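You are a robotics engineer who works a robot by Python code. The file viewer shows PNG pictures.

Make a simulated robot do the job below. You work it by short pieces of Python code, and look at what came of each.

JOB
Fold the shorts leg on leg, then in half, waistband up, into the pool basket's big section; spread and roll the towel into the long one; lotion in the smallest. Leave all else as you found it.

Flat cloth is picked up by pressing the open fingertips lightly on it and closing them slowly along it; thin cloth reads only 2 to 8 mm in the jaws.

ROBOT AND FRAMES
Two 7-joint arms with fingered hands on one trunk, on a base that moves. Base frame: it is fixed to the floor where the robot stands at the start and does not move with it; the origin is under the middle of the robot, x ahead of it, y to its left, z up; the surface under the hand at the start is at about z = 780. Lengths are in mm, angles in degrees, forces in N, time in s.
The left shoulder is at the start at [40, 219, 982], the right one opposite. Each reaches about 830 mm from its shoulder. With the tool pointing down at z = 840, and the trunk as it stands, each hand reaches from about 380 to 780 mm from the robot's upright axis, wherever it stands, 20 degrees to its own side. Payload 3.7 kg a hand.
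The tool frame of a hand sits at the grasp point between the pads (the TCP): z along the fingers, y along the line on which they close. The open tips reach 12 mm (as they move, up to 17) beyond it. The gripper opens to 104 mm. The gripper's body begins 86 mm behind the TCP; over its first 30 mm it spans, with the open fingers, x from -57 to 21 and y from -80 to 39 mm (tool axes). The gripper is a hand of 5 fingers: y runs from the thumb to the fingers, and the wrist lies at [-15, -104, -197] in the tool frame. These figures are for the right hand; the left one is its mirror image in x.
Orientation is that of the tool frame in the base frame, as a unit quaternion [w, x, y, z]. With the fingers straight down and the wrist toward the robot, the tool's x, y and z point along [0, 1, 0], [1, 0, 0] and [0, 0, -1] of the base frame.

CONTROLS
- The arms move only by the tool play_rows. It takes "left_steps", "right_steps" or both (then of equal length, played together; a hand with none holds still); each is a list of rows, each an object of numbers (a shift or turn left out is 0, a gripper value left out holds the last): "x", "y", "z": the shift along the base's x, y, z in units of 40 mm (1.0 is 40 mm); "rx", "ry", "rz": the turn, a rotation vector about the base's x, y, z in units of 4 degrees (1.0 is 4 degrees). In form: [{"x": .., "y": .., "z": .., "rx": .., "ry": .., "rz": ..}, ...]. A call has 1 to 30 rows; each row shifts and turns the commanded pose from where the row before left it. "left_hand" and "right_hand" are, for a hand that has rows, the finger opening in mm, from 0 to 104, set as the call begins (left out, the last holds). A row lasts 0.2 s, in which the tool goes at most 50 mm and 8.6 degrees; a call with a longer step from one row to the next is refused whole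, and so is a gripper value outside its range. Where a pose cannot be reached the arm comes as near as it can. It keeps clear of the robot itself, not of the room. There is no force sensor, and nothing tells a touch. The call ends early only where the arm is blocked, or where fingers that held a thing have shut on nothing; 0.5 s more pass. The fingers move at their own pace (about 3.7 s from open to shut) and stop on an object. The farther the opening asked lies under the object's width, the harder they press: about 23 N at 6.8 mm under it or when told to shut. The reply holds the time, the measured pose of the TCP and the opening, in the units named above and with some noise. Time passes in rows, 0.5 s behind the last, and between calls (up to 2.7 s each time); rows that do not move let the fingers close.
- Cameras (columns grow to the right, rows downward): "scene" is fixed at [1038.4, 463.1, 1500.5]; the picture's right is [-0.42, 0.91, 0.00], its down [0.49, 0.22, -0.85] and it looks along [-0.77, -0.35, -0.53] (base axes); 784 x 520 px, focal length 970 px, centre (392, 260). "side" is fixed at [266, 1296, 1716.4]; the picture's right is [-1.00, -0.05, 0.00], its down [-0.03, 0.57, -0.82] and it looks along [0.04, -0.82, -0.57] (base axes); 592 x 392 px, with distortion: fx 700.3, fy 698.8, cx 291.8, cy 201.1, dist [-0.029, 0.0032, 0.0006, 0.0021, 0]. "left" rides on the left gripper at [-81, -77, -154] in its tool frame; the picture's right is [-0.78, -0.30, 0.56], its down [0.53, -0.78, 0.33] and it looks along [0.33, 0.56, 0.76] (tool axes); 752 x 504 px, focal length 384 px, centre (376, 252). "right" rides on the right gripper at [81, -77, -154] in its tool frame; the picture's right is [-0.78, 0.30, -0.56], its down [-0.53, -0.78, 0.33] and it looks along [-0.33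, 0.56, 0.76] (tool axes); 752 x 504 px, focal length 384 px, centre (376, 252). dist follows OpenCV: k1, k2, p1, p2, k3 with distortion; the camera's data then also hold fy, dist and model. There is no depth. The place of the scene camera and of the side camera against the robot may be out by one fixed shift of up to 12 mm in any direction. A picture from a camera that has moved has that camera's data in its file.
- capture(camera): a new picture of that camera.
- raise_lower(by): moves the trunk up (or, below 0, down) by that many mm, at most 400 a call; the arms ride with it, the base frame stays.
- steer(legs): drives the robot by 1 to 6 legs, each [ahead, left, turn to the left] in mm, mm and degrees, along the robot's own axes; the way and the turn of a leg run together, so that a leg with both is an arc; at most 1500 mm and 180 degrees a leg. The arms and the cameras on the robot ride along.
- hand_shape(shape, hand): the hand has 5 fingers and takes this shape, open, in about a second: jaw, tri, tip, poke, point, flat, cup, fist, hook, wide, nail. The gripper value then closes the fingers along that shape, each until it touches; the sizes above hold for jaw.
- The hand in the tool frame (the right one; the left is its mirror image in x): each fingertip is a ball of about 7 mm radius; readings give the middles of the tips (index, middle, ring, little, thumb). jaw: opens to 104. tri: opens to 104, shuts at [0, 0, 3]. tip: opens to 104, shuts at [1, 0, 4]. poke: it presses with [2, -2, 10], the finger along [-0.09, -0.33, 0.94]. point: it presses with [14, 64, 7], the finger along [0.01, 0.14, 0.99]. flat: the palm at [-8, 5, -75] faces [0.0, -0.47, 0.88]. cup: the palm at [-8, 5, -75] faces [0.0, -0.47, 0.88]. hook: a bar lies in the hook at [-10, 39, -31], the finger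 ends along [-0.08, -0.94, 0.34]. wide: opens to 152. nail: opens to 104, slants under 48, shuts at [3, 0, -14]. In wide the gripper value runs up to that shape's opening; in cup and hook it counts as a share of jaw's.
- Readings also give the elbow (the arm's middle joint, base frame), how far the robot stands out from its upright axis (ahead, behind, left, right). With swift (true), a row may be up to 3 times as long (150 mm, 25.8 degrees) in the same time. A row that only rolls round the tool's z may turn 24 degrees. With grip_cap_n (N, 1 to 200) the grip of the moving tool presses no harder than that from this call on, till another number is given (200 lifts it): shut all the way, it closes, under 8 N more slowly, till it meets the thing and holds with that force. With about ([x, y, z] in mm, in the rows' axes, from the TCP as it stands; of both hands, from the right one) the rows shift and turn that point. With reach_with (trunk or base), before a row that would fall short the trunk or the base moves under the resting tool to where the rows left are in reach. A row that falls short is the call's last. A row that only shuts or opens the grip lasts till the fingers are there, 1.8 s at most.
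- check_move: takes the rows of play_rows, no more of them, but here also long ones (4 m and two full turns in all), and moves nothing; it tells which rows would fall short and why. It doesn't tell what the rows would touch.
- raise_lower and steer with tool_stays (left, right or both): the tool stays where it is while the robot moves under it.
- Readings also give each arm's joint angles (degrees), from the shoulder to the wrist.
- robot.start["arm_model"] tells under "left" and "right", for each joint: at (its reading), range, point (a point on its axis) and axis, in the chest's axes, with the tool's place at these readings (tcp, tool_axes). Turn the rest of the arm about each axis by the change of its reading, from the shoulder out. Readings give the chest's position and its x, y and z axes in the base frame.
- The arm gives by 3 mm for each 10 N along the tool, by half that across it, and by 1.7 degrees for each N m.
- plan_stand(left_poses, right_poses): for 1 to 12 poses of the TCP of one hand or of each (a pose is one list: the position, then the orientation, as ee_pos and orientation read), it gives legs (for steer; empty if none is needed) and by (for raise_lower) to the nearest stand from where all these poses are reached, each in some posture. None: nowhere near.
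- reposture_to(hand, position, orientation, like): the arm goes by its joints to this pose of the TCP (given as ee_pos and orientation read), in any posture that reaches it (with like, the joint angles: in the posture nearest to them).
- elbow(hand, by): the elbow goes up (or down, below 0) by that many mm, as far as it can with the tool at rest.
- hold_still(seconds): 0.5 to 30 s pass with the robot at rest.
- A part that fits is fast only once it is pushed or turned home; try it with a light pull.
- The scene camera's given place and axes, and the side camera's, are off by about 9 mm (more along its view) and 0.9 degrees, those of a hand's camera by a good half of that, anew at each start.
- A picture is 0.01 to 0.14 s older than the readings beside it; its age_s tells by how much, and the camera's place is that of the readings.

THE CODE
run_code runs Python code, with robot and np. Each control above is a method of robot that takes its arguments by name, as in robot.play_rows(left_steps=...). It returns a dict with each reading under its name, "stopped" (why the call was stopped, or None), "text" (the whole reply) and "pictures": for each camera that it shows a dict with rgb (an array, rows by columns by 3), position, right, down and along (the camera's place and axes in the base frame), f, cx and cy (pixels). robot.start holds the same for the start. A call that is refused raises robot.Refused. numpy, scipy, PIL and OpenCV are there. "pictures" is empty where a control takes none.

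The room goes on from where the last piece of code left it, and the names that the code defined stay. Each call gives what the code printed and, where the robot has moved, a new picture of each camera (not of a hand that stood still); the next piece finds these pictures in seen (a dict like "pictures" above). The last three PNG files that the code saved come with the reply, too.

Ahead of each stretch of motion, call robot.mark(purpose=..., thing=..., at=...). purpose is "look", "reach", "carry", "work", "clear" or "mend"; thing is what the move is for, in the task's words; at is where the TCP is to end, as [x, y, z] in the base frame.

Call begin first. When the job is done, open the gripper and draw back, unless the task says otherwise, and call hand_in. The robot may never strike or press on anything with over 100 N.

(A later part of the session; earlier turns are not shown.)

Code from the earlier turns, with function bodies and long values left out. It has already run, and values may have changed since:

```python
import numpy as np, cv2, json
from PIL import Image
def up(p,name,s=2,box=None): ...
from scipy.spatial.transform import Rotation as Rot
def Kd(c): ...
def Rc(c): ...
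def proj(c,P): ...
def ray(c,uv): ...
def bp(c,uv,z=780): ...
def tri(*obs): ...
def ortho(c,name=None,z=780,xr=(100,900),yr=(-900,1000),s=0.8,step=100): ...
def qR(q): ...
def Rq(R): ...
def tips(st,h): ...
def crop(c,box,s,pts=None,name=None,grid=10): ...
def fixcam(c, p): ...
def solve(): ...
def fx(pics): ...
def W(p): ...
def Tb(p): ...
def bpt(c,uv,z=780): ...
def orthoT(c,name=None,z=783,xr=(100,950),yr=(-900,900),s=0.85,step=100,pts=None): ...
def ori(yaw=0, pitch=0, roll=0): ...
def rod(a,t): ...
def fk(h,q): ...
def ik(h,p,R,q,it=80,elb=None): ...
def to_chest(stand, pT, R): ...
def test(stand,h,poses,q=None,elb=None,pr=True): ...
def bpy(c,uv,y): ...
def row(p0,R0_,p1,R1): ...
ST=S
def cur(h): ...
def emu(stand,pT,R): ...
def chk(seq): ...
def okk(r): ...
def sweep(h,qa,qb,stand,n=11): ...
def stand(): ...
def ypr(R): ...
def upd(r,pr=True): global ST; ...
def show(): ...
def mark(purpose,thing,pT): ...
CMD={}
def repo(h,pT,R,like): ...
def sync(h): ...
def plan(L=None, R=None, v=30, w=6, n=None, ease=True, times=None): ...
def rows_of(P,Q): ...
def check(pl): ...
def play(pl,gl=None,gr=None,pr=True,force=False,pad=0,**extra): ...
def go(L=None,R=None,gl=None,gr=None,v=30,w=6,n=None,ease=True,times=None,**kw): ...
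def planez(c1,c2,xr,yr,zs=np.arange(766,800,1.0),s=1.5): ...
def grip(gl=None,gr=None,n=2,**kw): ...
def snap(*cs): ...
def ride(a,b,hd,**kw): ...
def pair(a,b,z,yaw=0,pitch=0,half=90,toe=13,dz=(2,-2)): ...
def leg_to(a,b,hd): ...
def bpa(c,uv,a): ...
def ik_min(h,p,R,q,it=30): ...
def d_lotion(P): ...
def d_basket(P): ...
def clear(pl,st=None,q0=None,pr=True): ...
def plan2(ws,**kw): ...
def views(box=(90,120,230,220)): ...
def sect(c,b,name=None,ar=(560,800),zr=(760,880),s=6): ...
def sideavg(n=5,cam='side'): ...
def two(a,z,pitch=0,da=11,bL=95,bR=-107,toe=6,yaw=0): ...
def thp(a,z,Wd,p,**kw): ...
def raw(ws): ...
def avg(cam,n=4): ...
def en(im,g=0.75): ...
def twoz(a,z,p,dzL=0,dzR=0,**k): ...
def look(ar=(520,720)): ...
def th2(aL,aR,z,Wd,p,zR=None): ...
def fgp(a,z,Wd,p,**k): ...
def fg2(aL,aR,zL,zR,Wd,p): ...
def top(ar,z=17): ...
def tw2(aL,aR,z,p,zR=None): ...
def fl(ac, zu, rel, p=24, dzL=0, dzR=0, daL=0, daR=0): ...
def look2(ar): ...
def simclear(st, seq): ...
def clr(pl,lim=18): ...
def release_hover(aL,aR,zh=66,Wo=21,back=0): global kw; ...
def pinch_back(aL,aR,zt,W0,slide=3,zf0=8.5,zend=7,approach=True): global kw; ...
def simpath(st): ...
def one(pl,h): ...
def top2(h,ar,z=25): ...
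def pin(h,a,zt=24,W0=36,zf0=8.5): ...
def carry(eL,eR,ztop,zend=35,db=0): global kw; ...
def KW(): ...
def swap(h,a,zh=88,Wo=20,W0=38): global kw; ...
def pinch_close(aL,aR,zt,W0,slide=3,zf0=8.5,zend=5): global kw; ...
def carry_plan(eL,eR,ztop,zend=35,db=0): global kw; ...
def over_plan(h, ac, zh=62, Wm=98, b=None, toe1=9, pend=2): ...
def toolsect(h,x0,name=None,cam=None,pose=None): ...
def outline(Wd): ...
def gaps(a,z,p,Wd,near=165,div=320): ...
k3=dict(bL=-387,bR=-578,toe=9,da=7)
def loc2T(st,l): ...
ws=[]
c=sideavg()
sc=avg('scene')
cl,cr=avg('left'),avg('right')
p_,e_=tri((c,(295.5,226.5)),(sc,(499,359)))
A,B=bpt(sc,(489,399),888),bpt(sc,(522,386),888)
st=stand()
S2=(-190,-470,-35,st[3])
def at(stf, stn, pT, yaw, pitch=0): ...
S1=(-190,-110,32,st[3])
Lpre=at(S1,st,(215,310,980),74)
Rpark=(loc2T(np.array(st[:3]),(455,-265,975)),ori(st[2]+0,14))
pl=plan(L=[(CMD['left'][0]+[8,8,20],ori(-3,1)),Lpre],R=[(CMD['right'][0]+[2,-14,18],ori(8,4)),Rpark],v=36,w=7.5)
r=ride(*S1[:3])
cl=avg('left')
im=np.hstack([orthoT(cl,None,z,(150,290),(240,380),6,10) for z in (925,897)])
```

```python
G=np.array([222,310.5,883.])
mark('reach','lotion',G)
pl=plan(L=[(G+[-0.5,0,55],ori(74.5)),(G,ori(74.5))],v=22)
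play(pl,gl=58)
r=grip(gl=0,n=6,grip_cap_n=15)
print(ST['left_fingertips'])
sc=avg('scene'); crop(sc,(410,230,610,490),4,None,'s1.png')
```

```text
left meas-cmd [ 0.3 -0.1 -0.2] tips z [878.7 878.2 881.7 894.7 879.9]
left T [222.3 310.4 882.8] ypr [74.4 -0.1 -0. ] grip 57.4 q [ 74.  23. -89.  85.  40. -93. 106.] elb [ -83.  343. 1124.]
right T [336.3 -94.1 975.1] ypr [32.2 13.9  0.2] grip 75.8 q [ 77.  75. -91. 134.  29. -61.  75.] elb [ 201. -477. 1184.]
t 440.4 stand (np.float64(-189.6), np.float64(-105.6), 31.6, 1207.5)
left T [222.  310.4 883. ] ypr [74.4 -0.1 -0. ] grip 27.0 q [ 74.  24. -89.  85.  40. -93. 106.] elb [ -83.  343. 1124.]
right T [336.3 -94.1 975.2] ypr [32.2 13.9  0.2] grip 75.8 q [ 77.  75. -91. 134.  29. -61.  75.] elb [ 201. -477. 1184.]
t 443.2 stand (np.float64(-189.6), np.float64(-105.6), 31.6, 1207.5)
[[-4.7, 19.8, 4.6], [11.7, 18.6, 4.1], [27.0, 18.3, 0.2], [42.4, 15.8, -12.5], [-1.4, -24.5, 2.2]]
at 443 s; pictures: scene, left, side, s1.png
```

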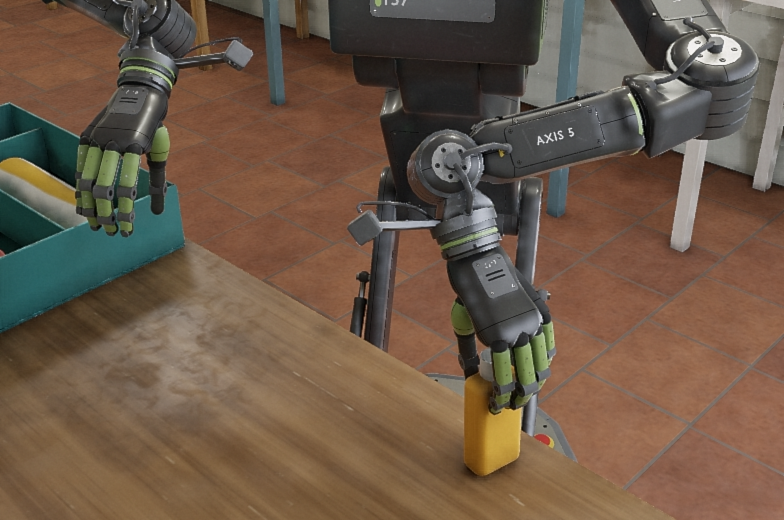

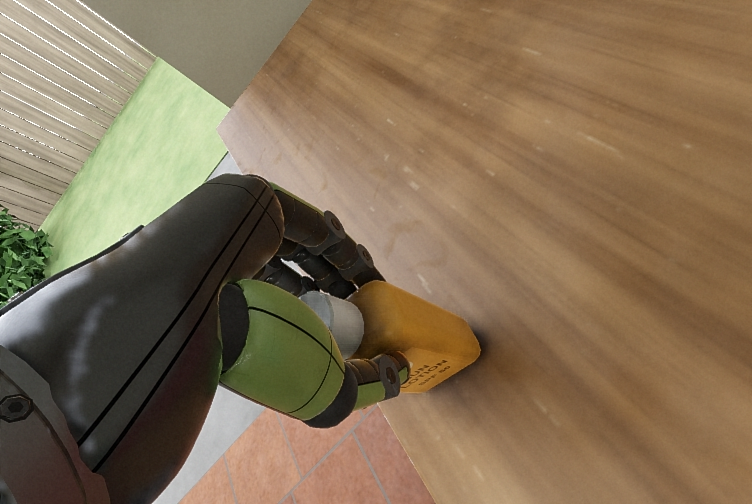

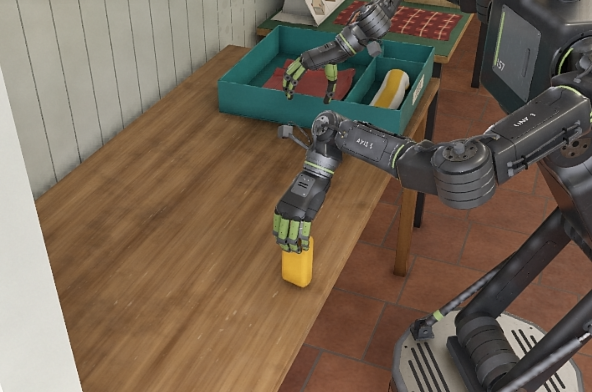

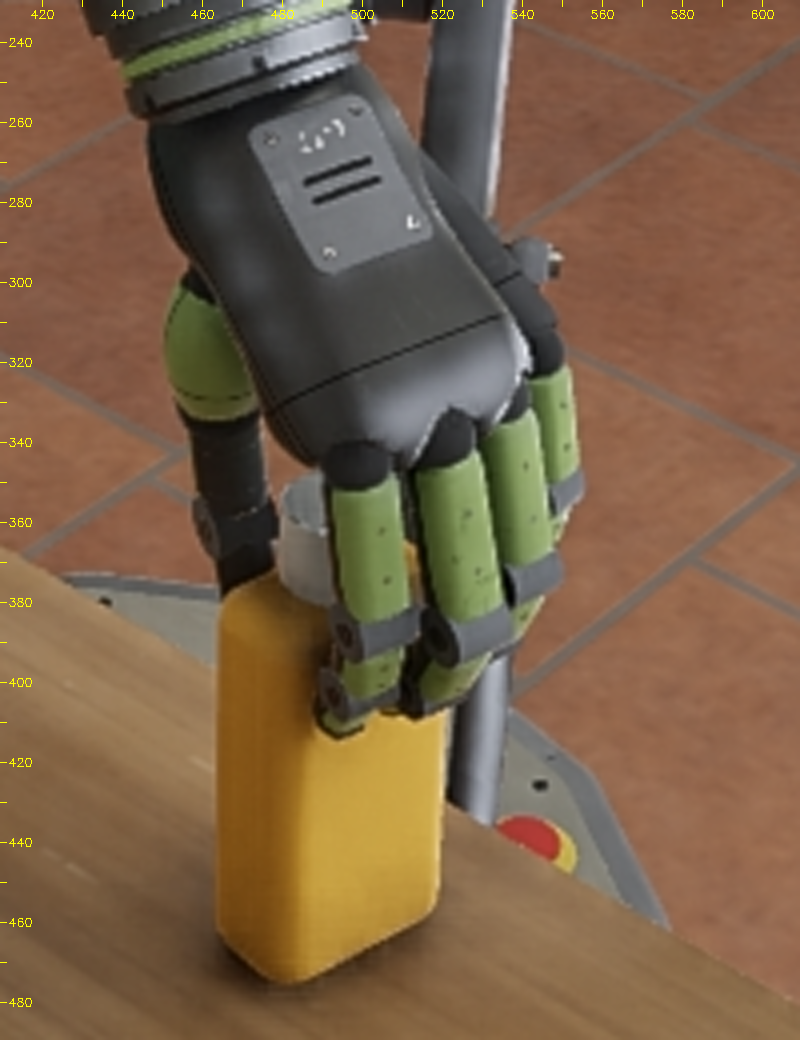

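```python
st=stand()
Lc=at(S2,st,(252,-704,1018),1)
pl=plan(L=[(G+[-1,-4,40],ori(74.3)),Lc],v=30)
print(Lc[0],check(pl))
mark('carry','lotion: to the smallest section',np.array([252,-704,888.]))
play(pl)
assert ST['left_grip_width']>22
sc=avg('scene'); c=sideavg()
crop(sc,(330,90,530,350),4,None,'s1.png')
r=ride(*S2[:3]); print(r.get('stopped'))
cl=avg('left')
im=np.hstack([orthoT(cl,None,z,(150,350),(-790,-620),3.6,10) for z in (885,867,789)]); Image.fromarray((255*(im/255.)**0.7).astype(np.uint8)).save('s2.png')
```

```text
[ 200.69395007  207.11493814 1018.        ] (True, 'every row is in reach')
left meas-cmd [ 0.7  0.1 -0.1] tips z [1013.3 1013.8 1017.7 1030.1 1014.6]
left T [ 201.4  207.2 1017.9] ypr [67.6  0.  -0.1] grip 26.6 q [  95.   19.  -95.  102.   61. -104.  116.] elb [ -54.  332. 1236.]
right T [336.6 -93.4 975. ] ypr [32.2 13.8  0.2] grip 75.8 q [ 75.  75. -90. 134.  28. -61.  76.] elb [ 202. -476. 1185.]
t 445.5 stand (np.float64(-189.6), np.float64(-105.6), 31.6, 1210.5)
left T [ 248.6 -710.9 1018.2] ypr [ 0.3 -0.   0. ] grip 26.6 q [  95.   19.  -95.  102.   61. -104.  116.] elb [ 267. -427. 1236.]
right T [  23.5 -952.2  975. ] ypr [-35.   13.9   0.3] grip 75.8 q [ 75.  75. -90. 134.  28. -61.  76.] elb [-381. -975. 1185.]
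t 449.2 stand (np.float64(-188.6), np.float64(-472.2), -35.5, 1210.6)
None
at 449 s; pictures: scene, right, left, side, s1.png, s2.png
```

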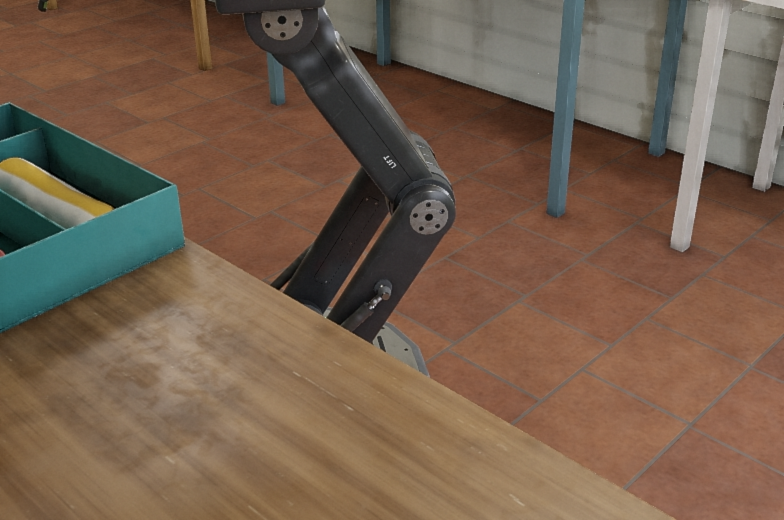

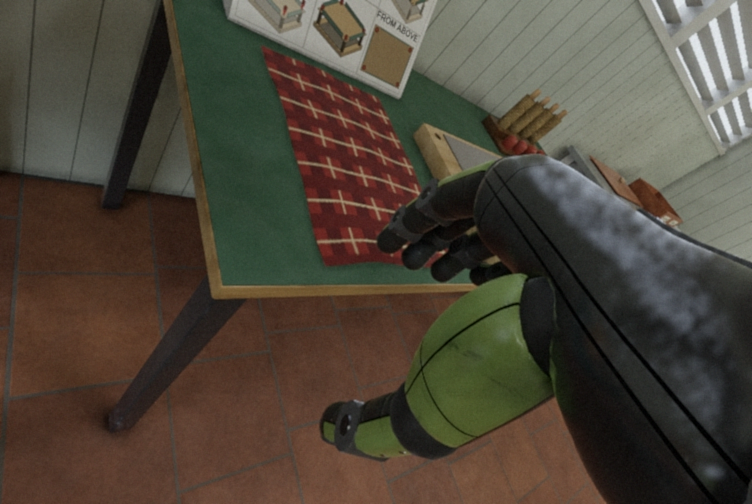

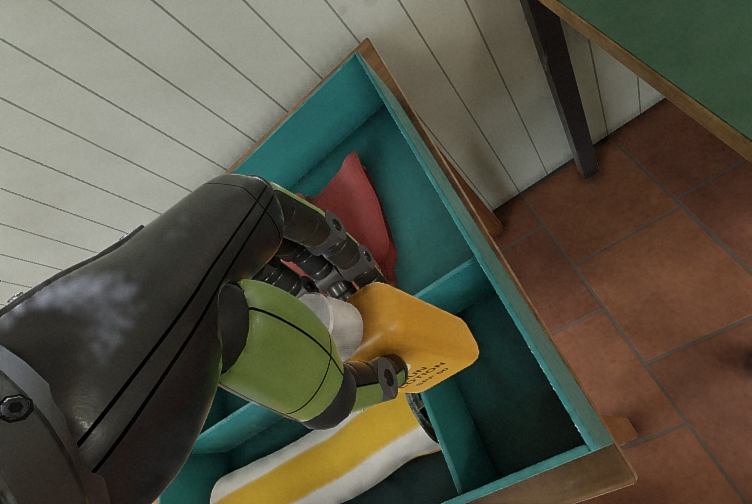

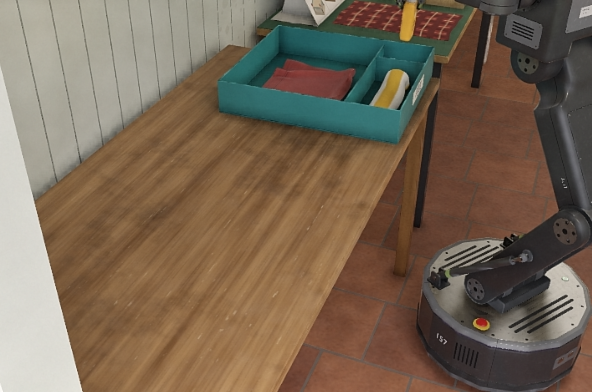

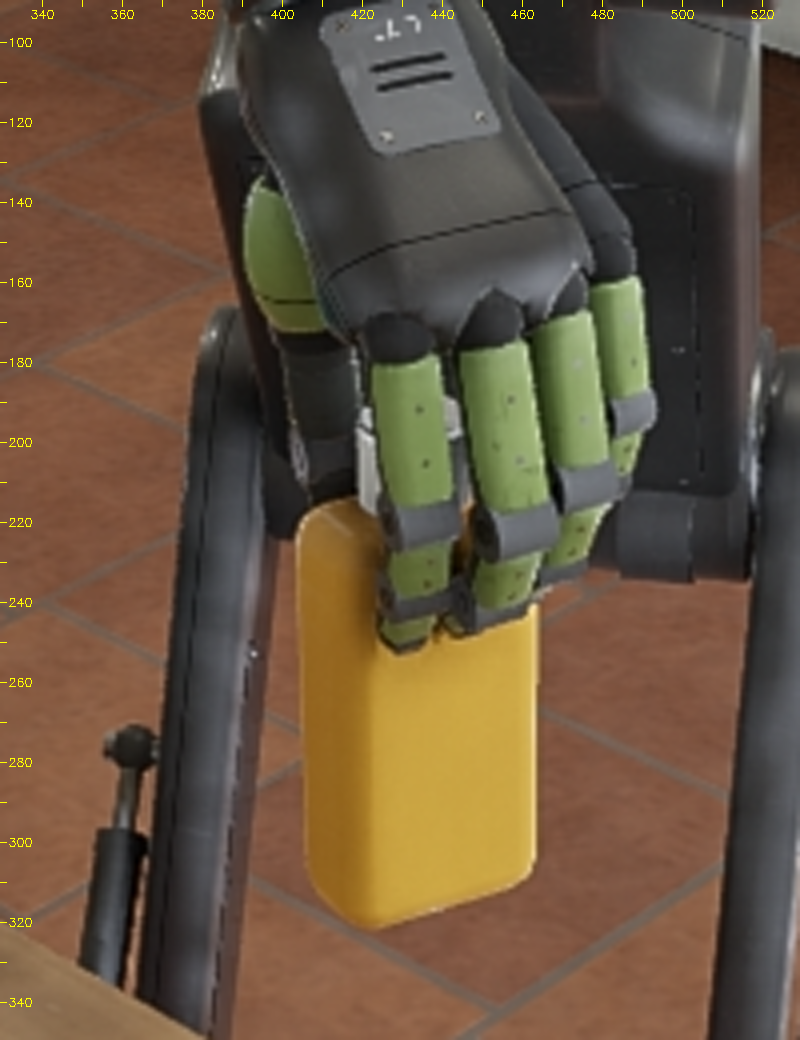

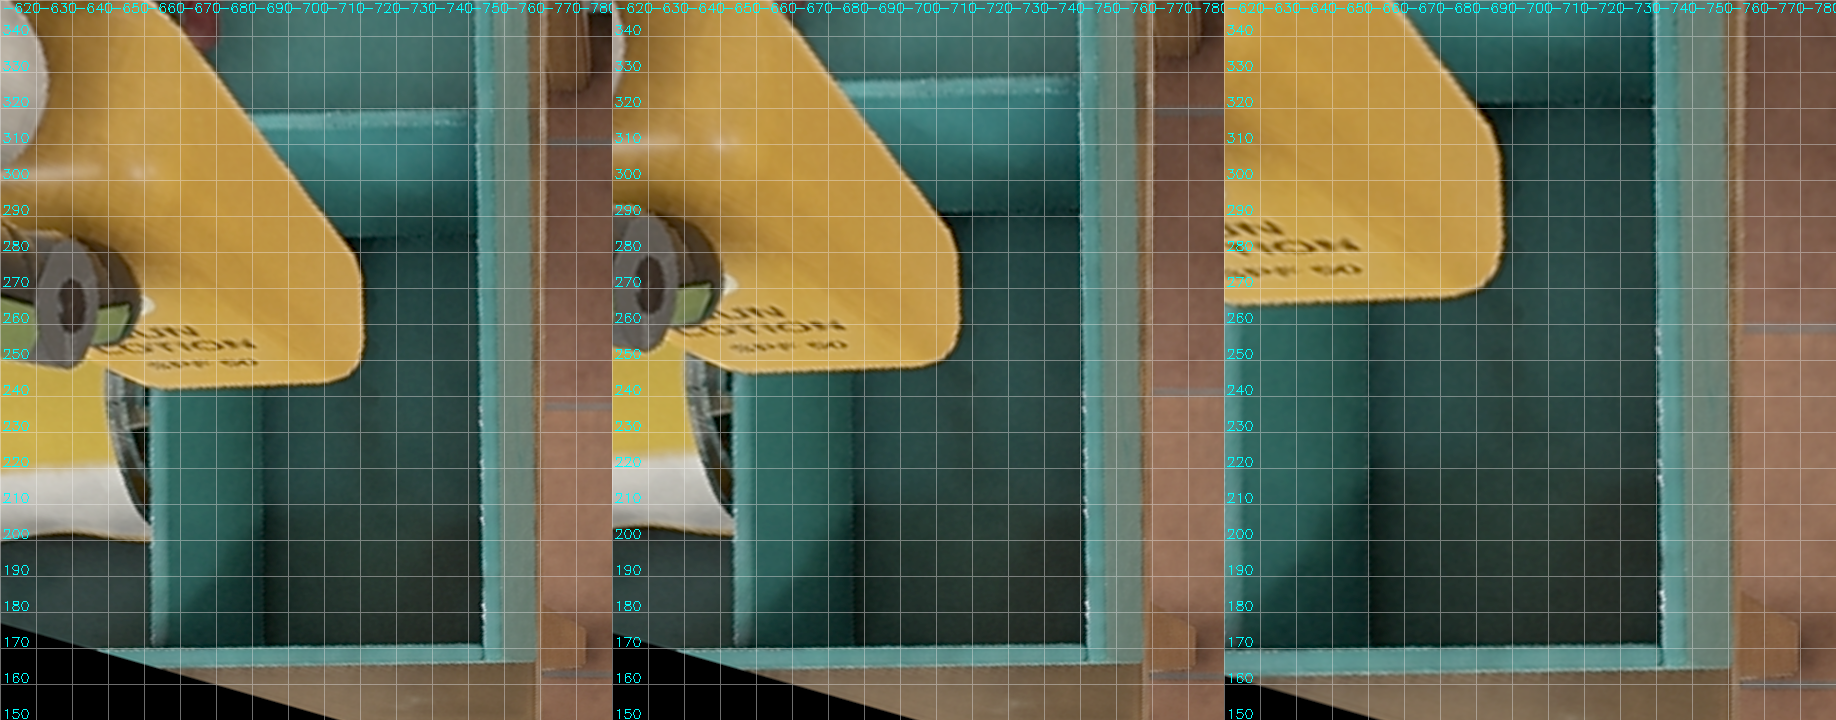

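```python
Pp=np.array([249,-714.5,886.5])
mark('carry','lotion: into the smallest section',Pp)
pl=plan(L=[(Pp+[0,0.5,105],ori(0.6)),(Pp+[0,0,22],ori(0.8)),(Pp,ori(0.8))],times=[1.2,3.2,2.2]); print(check(pl),len(pl['left'][0])); clear(pl)
play(pl)
print(ST['left_fingertips'])
c=sideavg(); crop(c,(340,0,460,120),8,None,'s1.png')
cl=avg('left'); Image.fromarray((255*(cl['rgb'][200:504,250:650]/255.)**0.6).astype(np.uint8)).resize((1200,912),Image.BICUBIC).save('s2.png')
```

```text
(True, 'every row is in reach') 11
left {'lotion': 654, 'basket': 133, 'table': 230} end elbow [ 259. -443. 1165.] q [  82.   16. -104.   96.   49.  -94.  122.]
left meas-cmd [0.4 0.8 1.4] tips z [884.4 883.8 888.  900.3 884.8]
left T [ 249.4 -713.7  887.9] ypr [1.  0.1 0.1] grip 27.4 q [  82.   16. -104.   96.   48.  -94.  122.] elb [ 258. -440. 1164.]
right T [  23.6 -951.7  975.3] ypr [-35.1  13.8   0.2] grip 75.8 q [ 75.  75. -90. 134.  28. -61.  76.] elb [-381. -975. 1186.]
t 451.5 stand (np.float64(-188.6), np.float64(-472.2), -35.5, 1210.9)
[[-5.3, 19.1, 3.5], [11.7, 18.6, 4.1], [27.2, 18.7, 0.0], [41.8, 16.7, -12.3], [-0.1, -24.7, 3.1]]
at 451 s; pictures: scene, left, side, s1.png, s2.png
```

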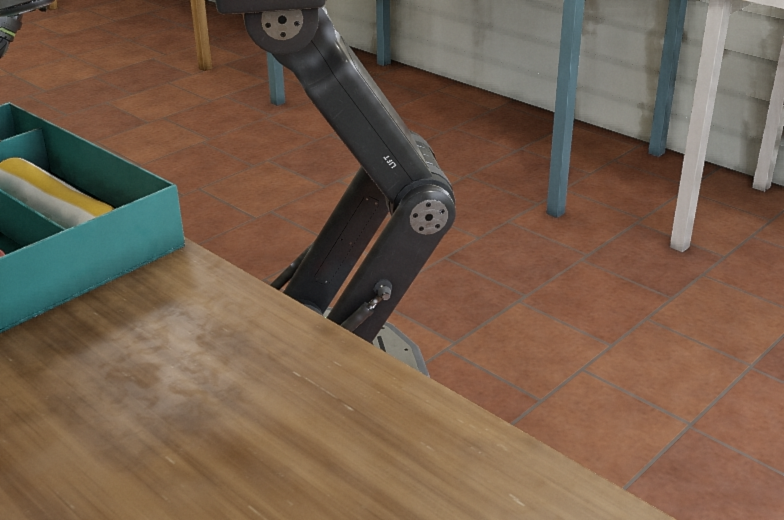

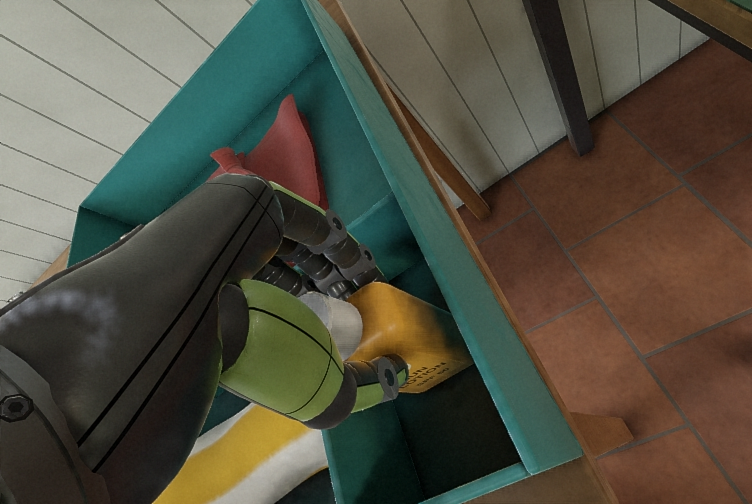

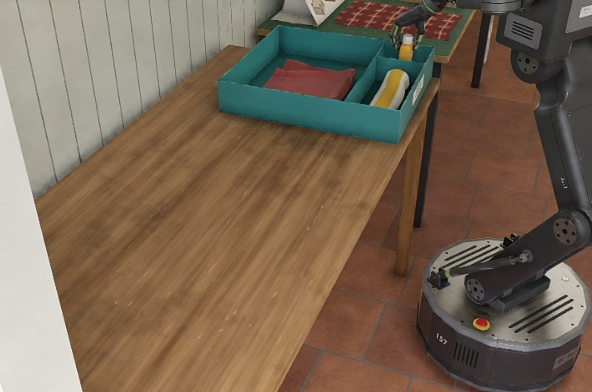

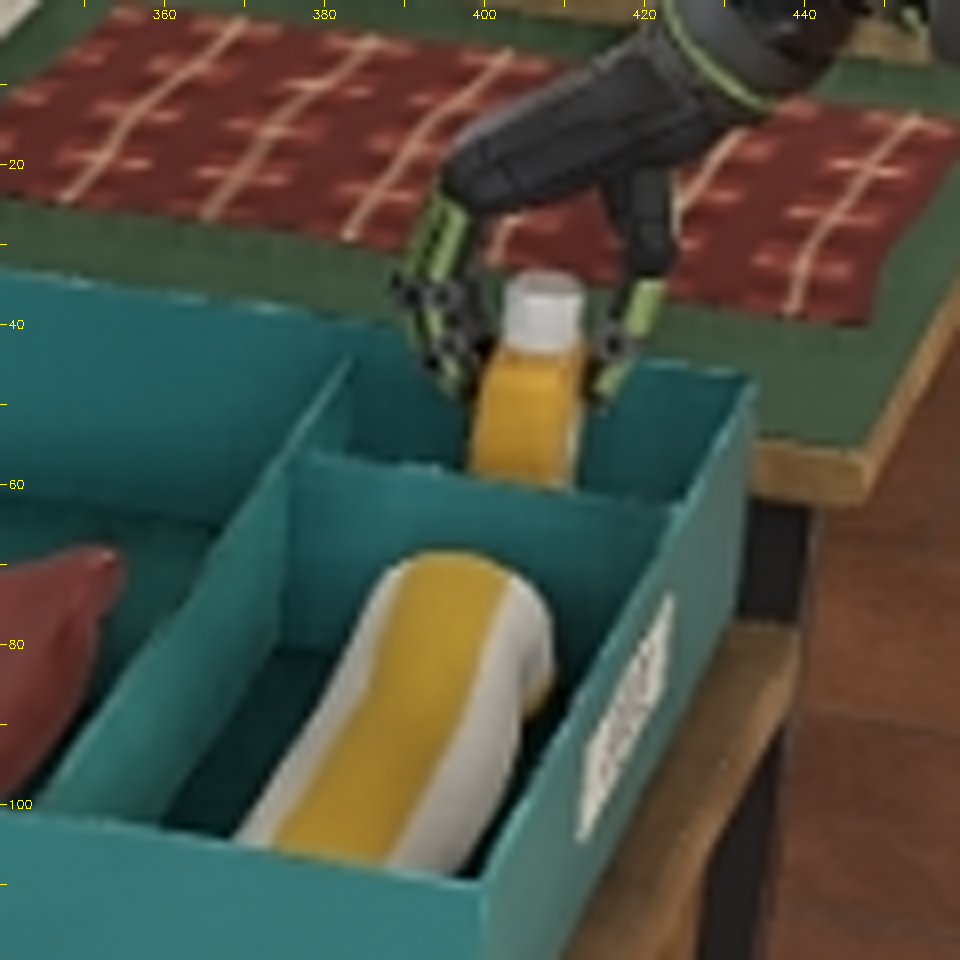

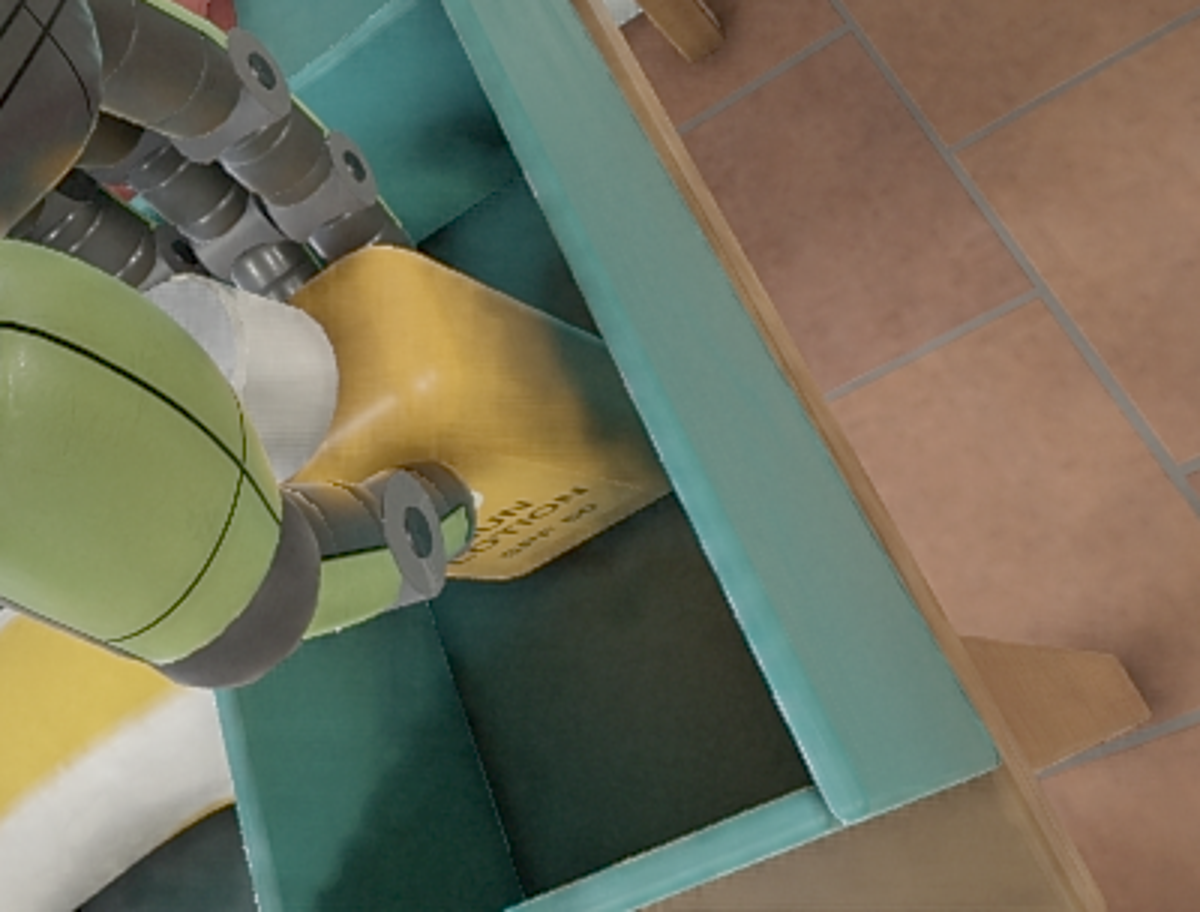

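```python
End=np.array([190,-690,1020.])
pl=plan(L=[(Pp+[0,0,35],ori(0.8)),(Pp+[-2,1,75],ori(0,2)),(End,ori(-12,14))],v=26); print(check(pl))
mark('clear','lotion: let go',End)
grip(gl=62,n=6)
play(pl)
c=sideavg(); crop(c,(205,0,465,160),5,None,'s1.png')
cl=avg('left'); Image.fromarray((255*(cl['rgb']/255.)**0.75).astype(np.uint8)).resize((1504,1008),Image.BICUBIC).save('s2.png')
```

```text
(True, 'every row is in reach')
left T [ 249.3 -713.8  886.7] ypr [1.  0.1 0.1] grip 62.2 q [  82.   16. -104.   96.   48.  -94.  122.] elb [ 258. -440. 1164.]
right T [  23.8 -952.   974.9] ypr [-35.1  13.8   0.2] grip 75.8 q [ 75.  75. -90. 134.  28. -61.  76.] elb [-381. -975. 1186.]
t 453.6 stand (np.float64(-188.6), np.float64(-472.2), -35.5, 1210.8)
left meas-cmd [ 0.4  0.6 -0.5] tips z [1024.9 1024.5 1028.4 1040.2 1006.8]
left T [ 190.4 -689.4 1019.5] ypr [-12.1  14.1  -0.2] grip 62.2 q [ 104.   13. -108.  122.   56. -104.  130.] elb [ 249. -449. 1282.]
right T [  24.2 -952.   974.6] ypr [-35.1  13.8   0.2] grip 75.8 q [ 75.  75. -90. 133.  28. -61.  76.] elb [-380. -976. 1186.]
t 455.9 stand (np.float64(-188.6), np.float64(-472.2), -35.5, 1210.9)
at 456 s; pictures: scene, left, side, s1.png, s2.png
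```

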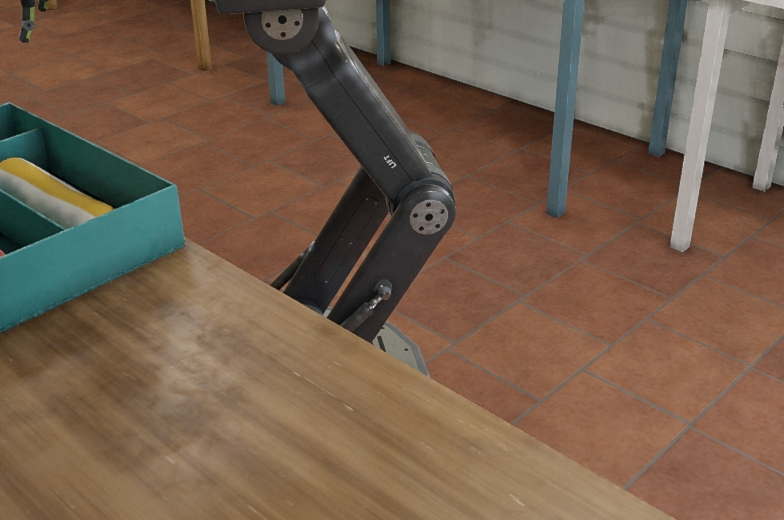

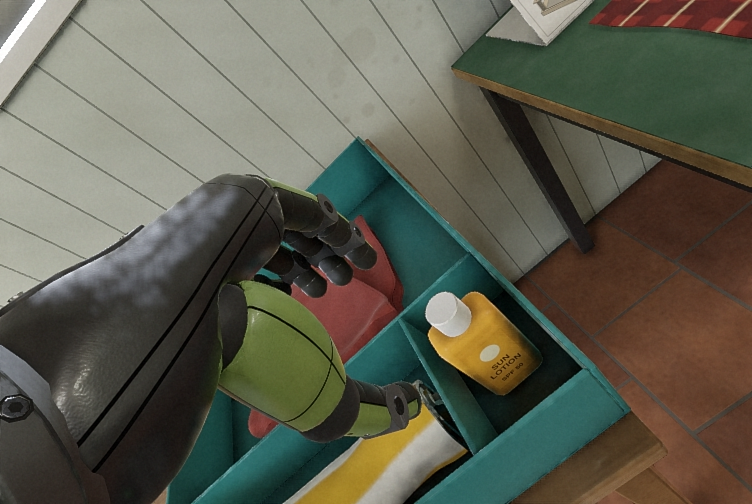

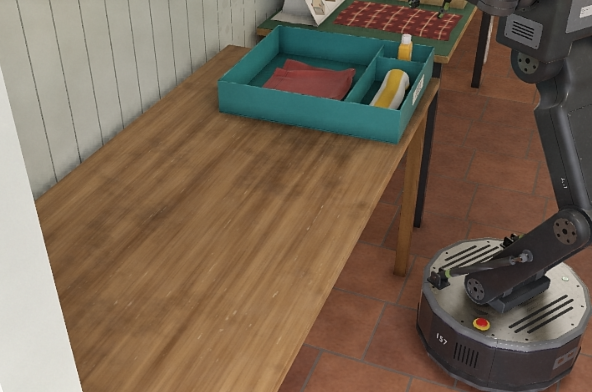

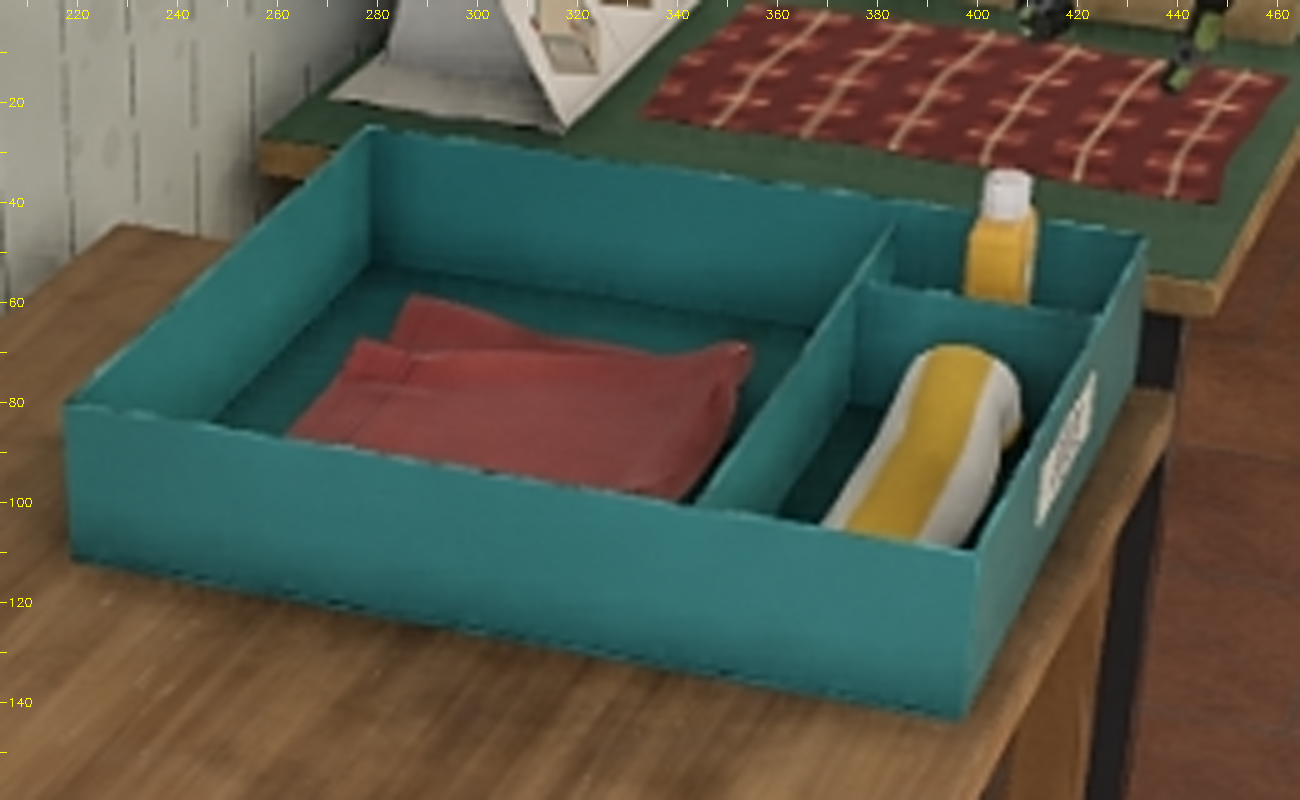

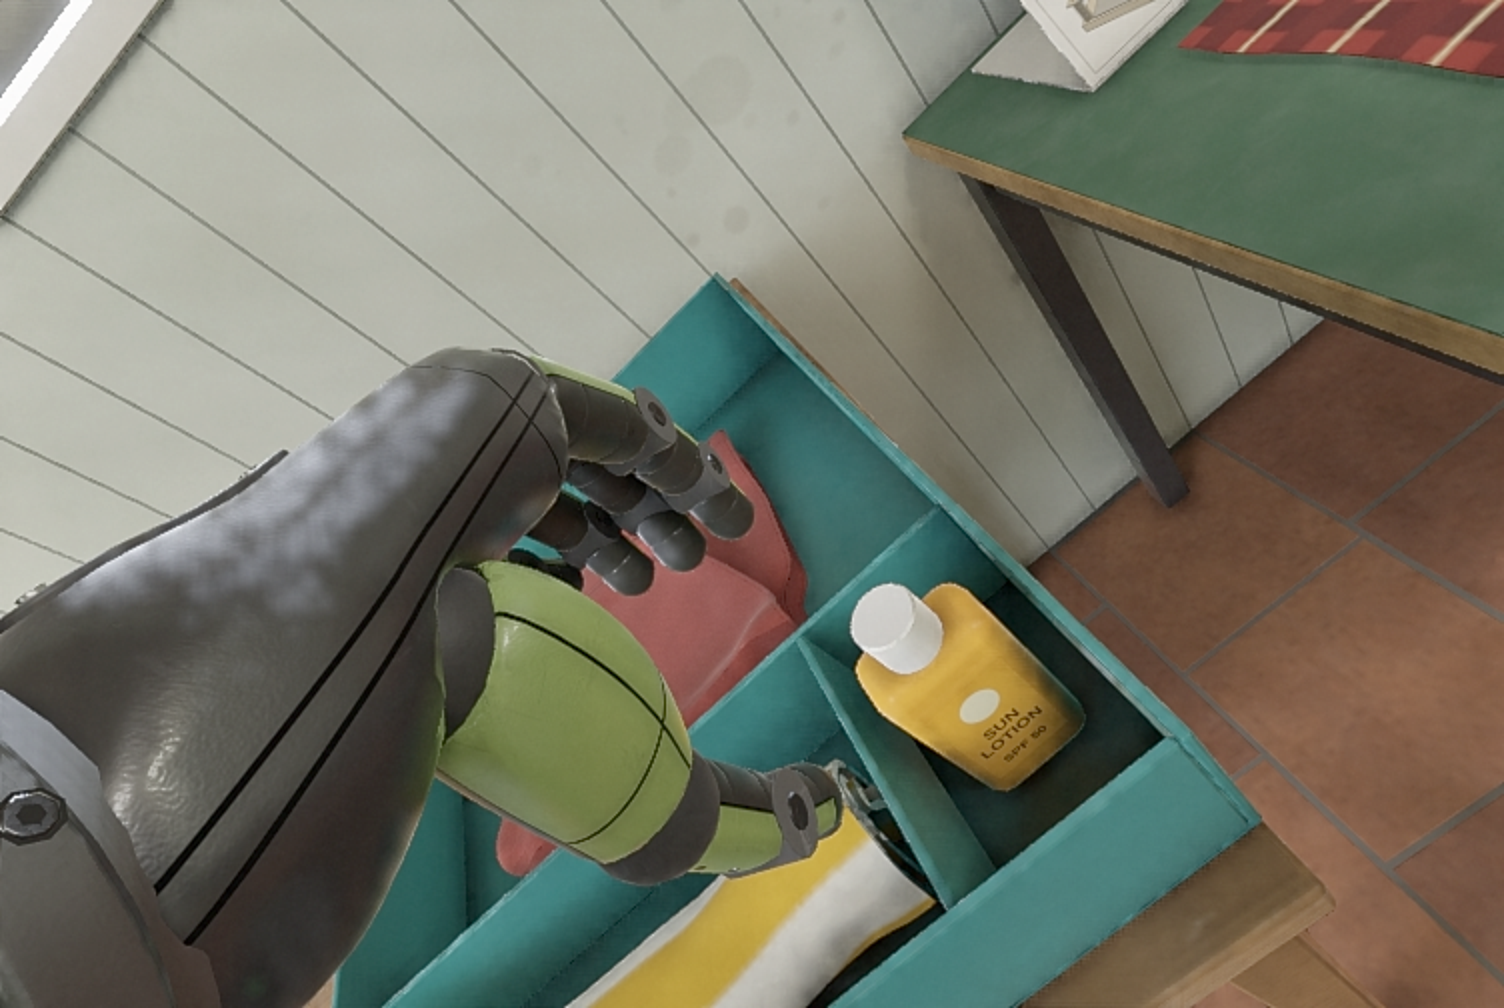

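```python
s0=robot.start['pictures']
c=sideavg(); sc=avg('scene')
Image.fromarray(np.hstack([s0['side']['rgb'],c['rgb']]).astype(np.uint8)).resize((1776,588),Image.BICUBIC).save('s1.png')
Image.fromarray(np.hstack([s0['scene']['rgb'],sc['rgb']]).astype(np.uint8)).save('s2.png')
Image.fromarray(np.hstack([orthoT(s0['side'],None,872,(120,740),(-820,-240),1.5,50),orthoT(c,None,872,(120,740),(-820,-240),1.5,50)])).save('s3.png')
```

```text
at 456 s; pictures: s1.png, s2.png, s3.png
```

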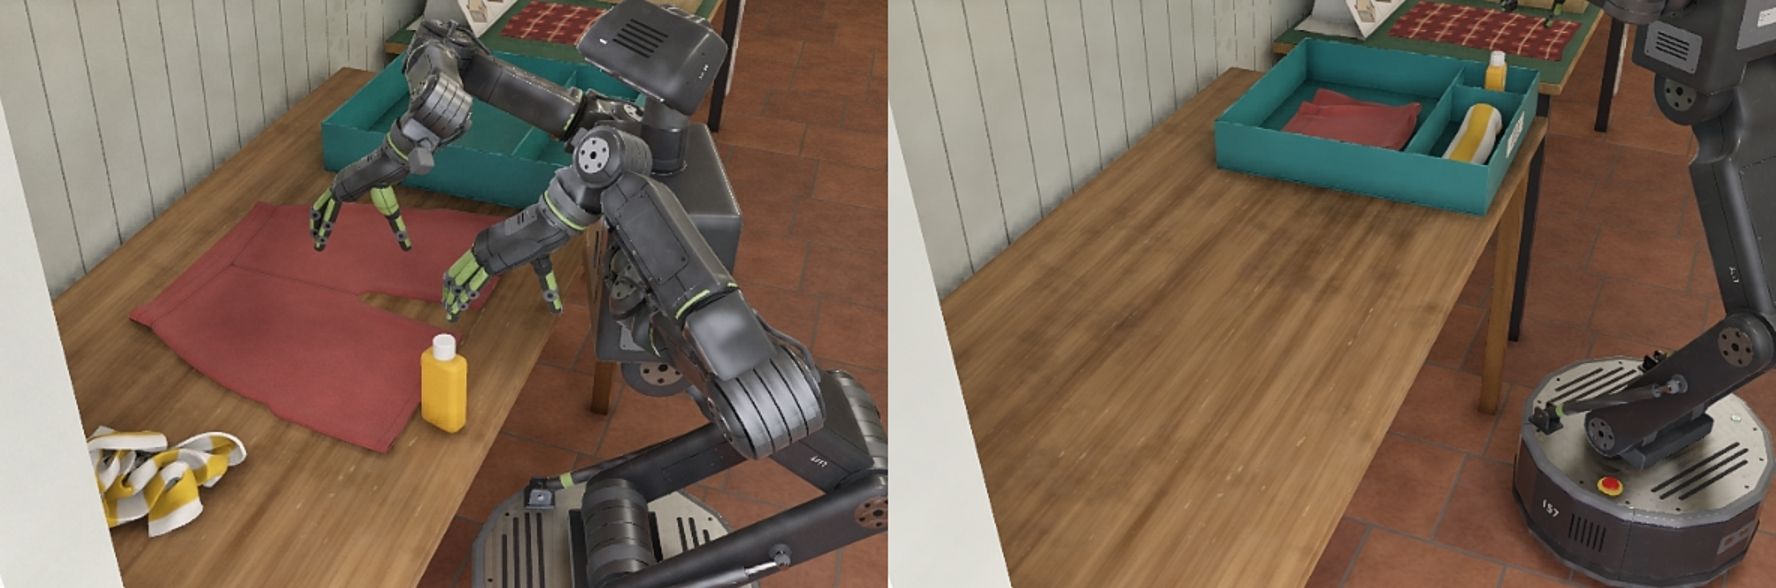

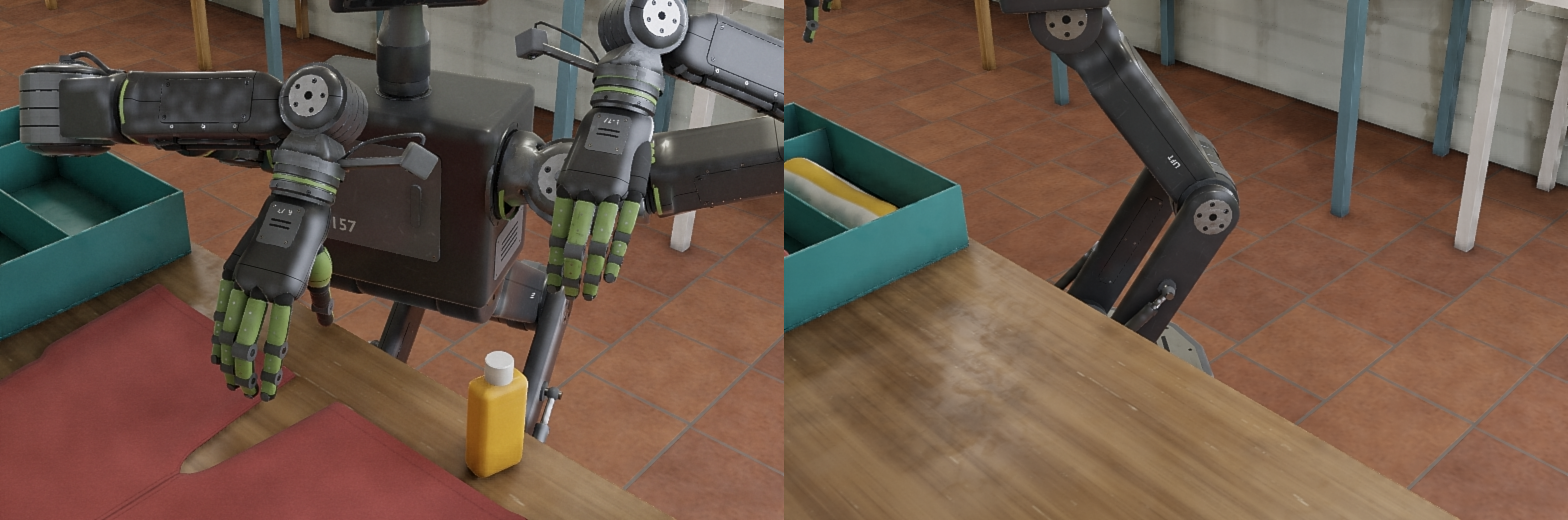

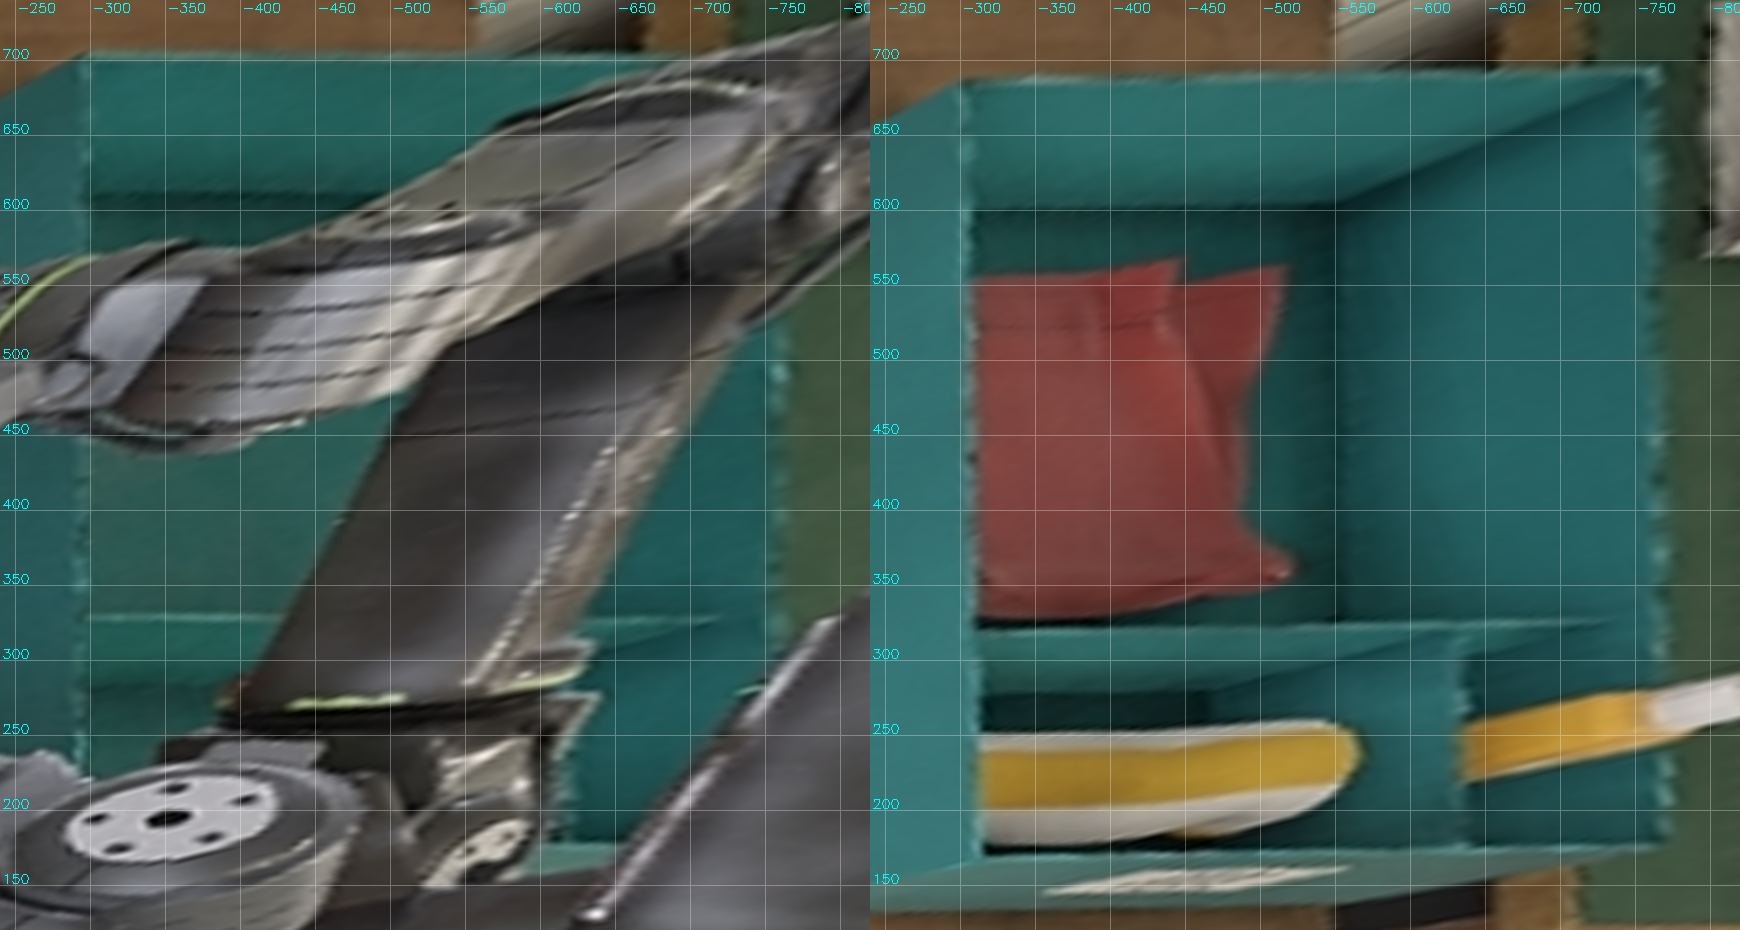

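Request:
hand_in()

```text
Handed in.
```

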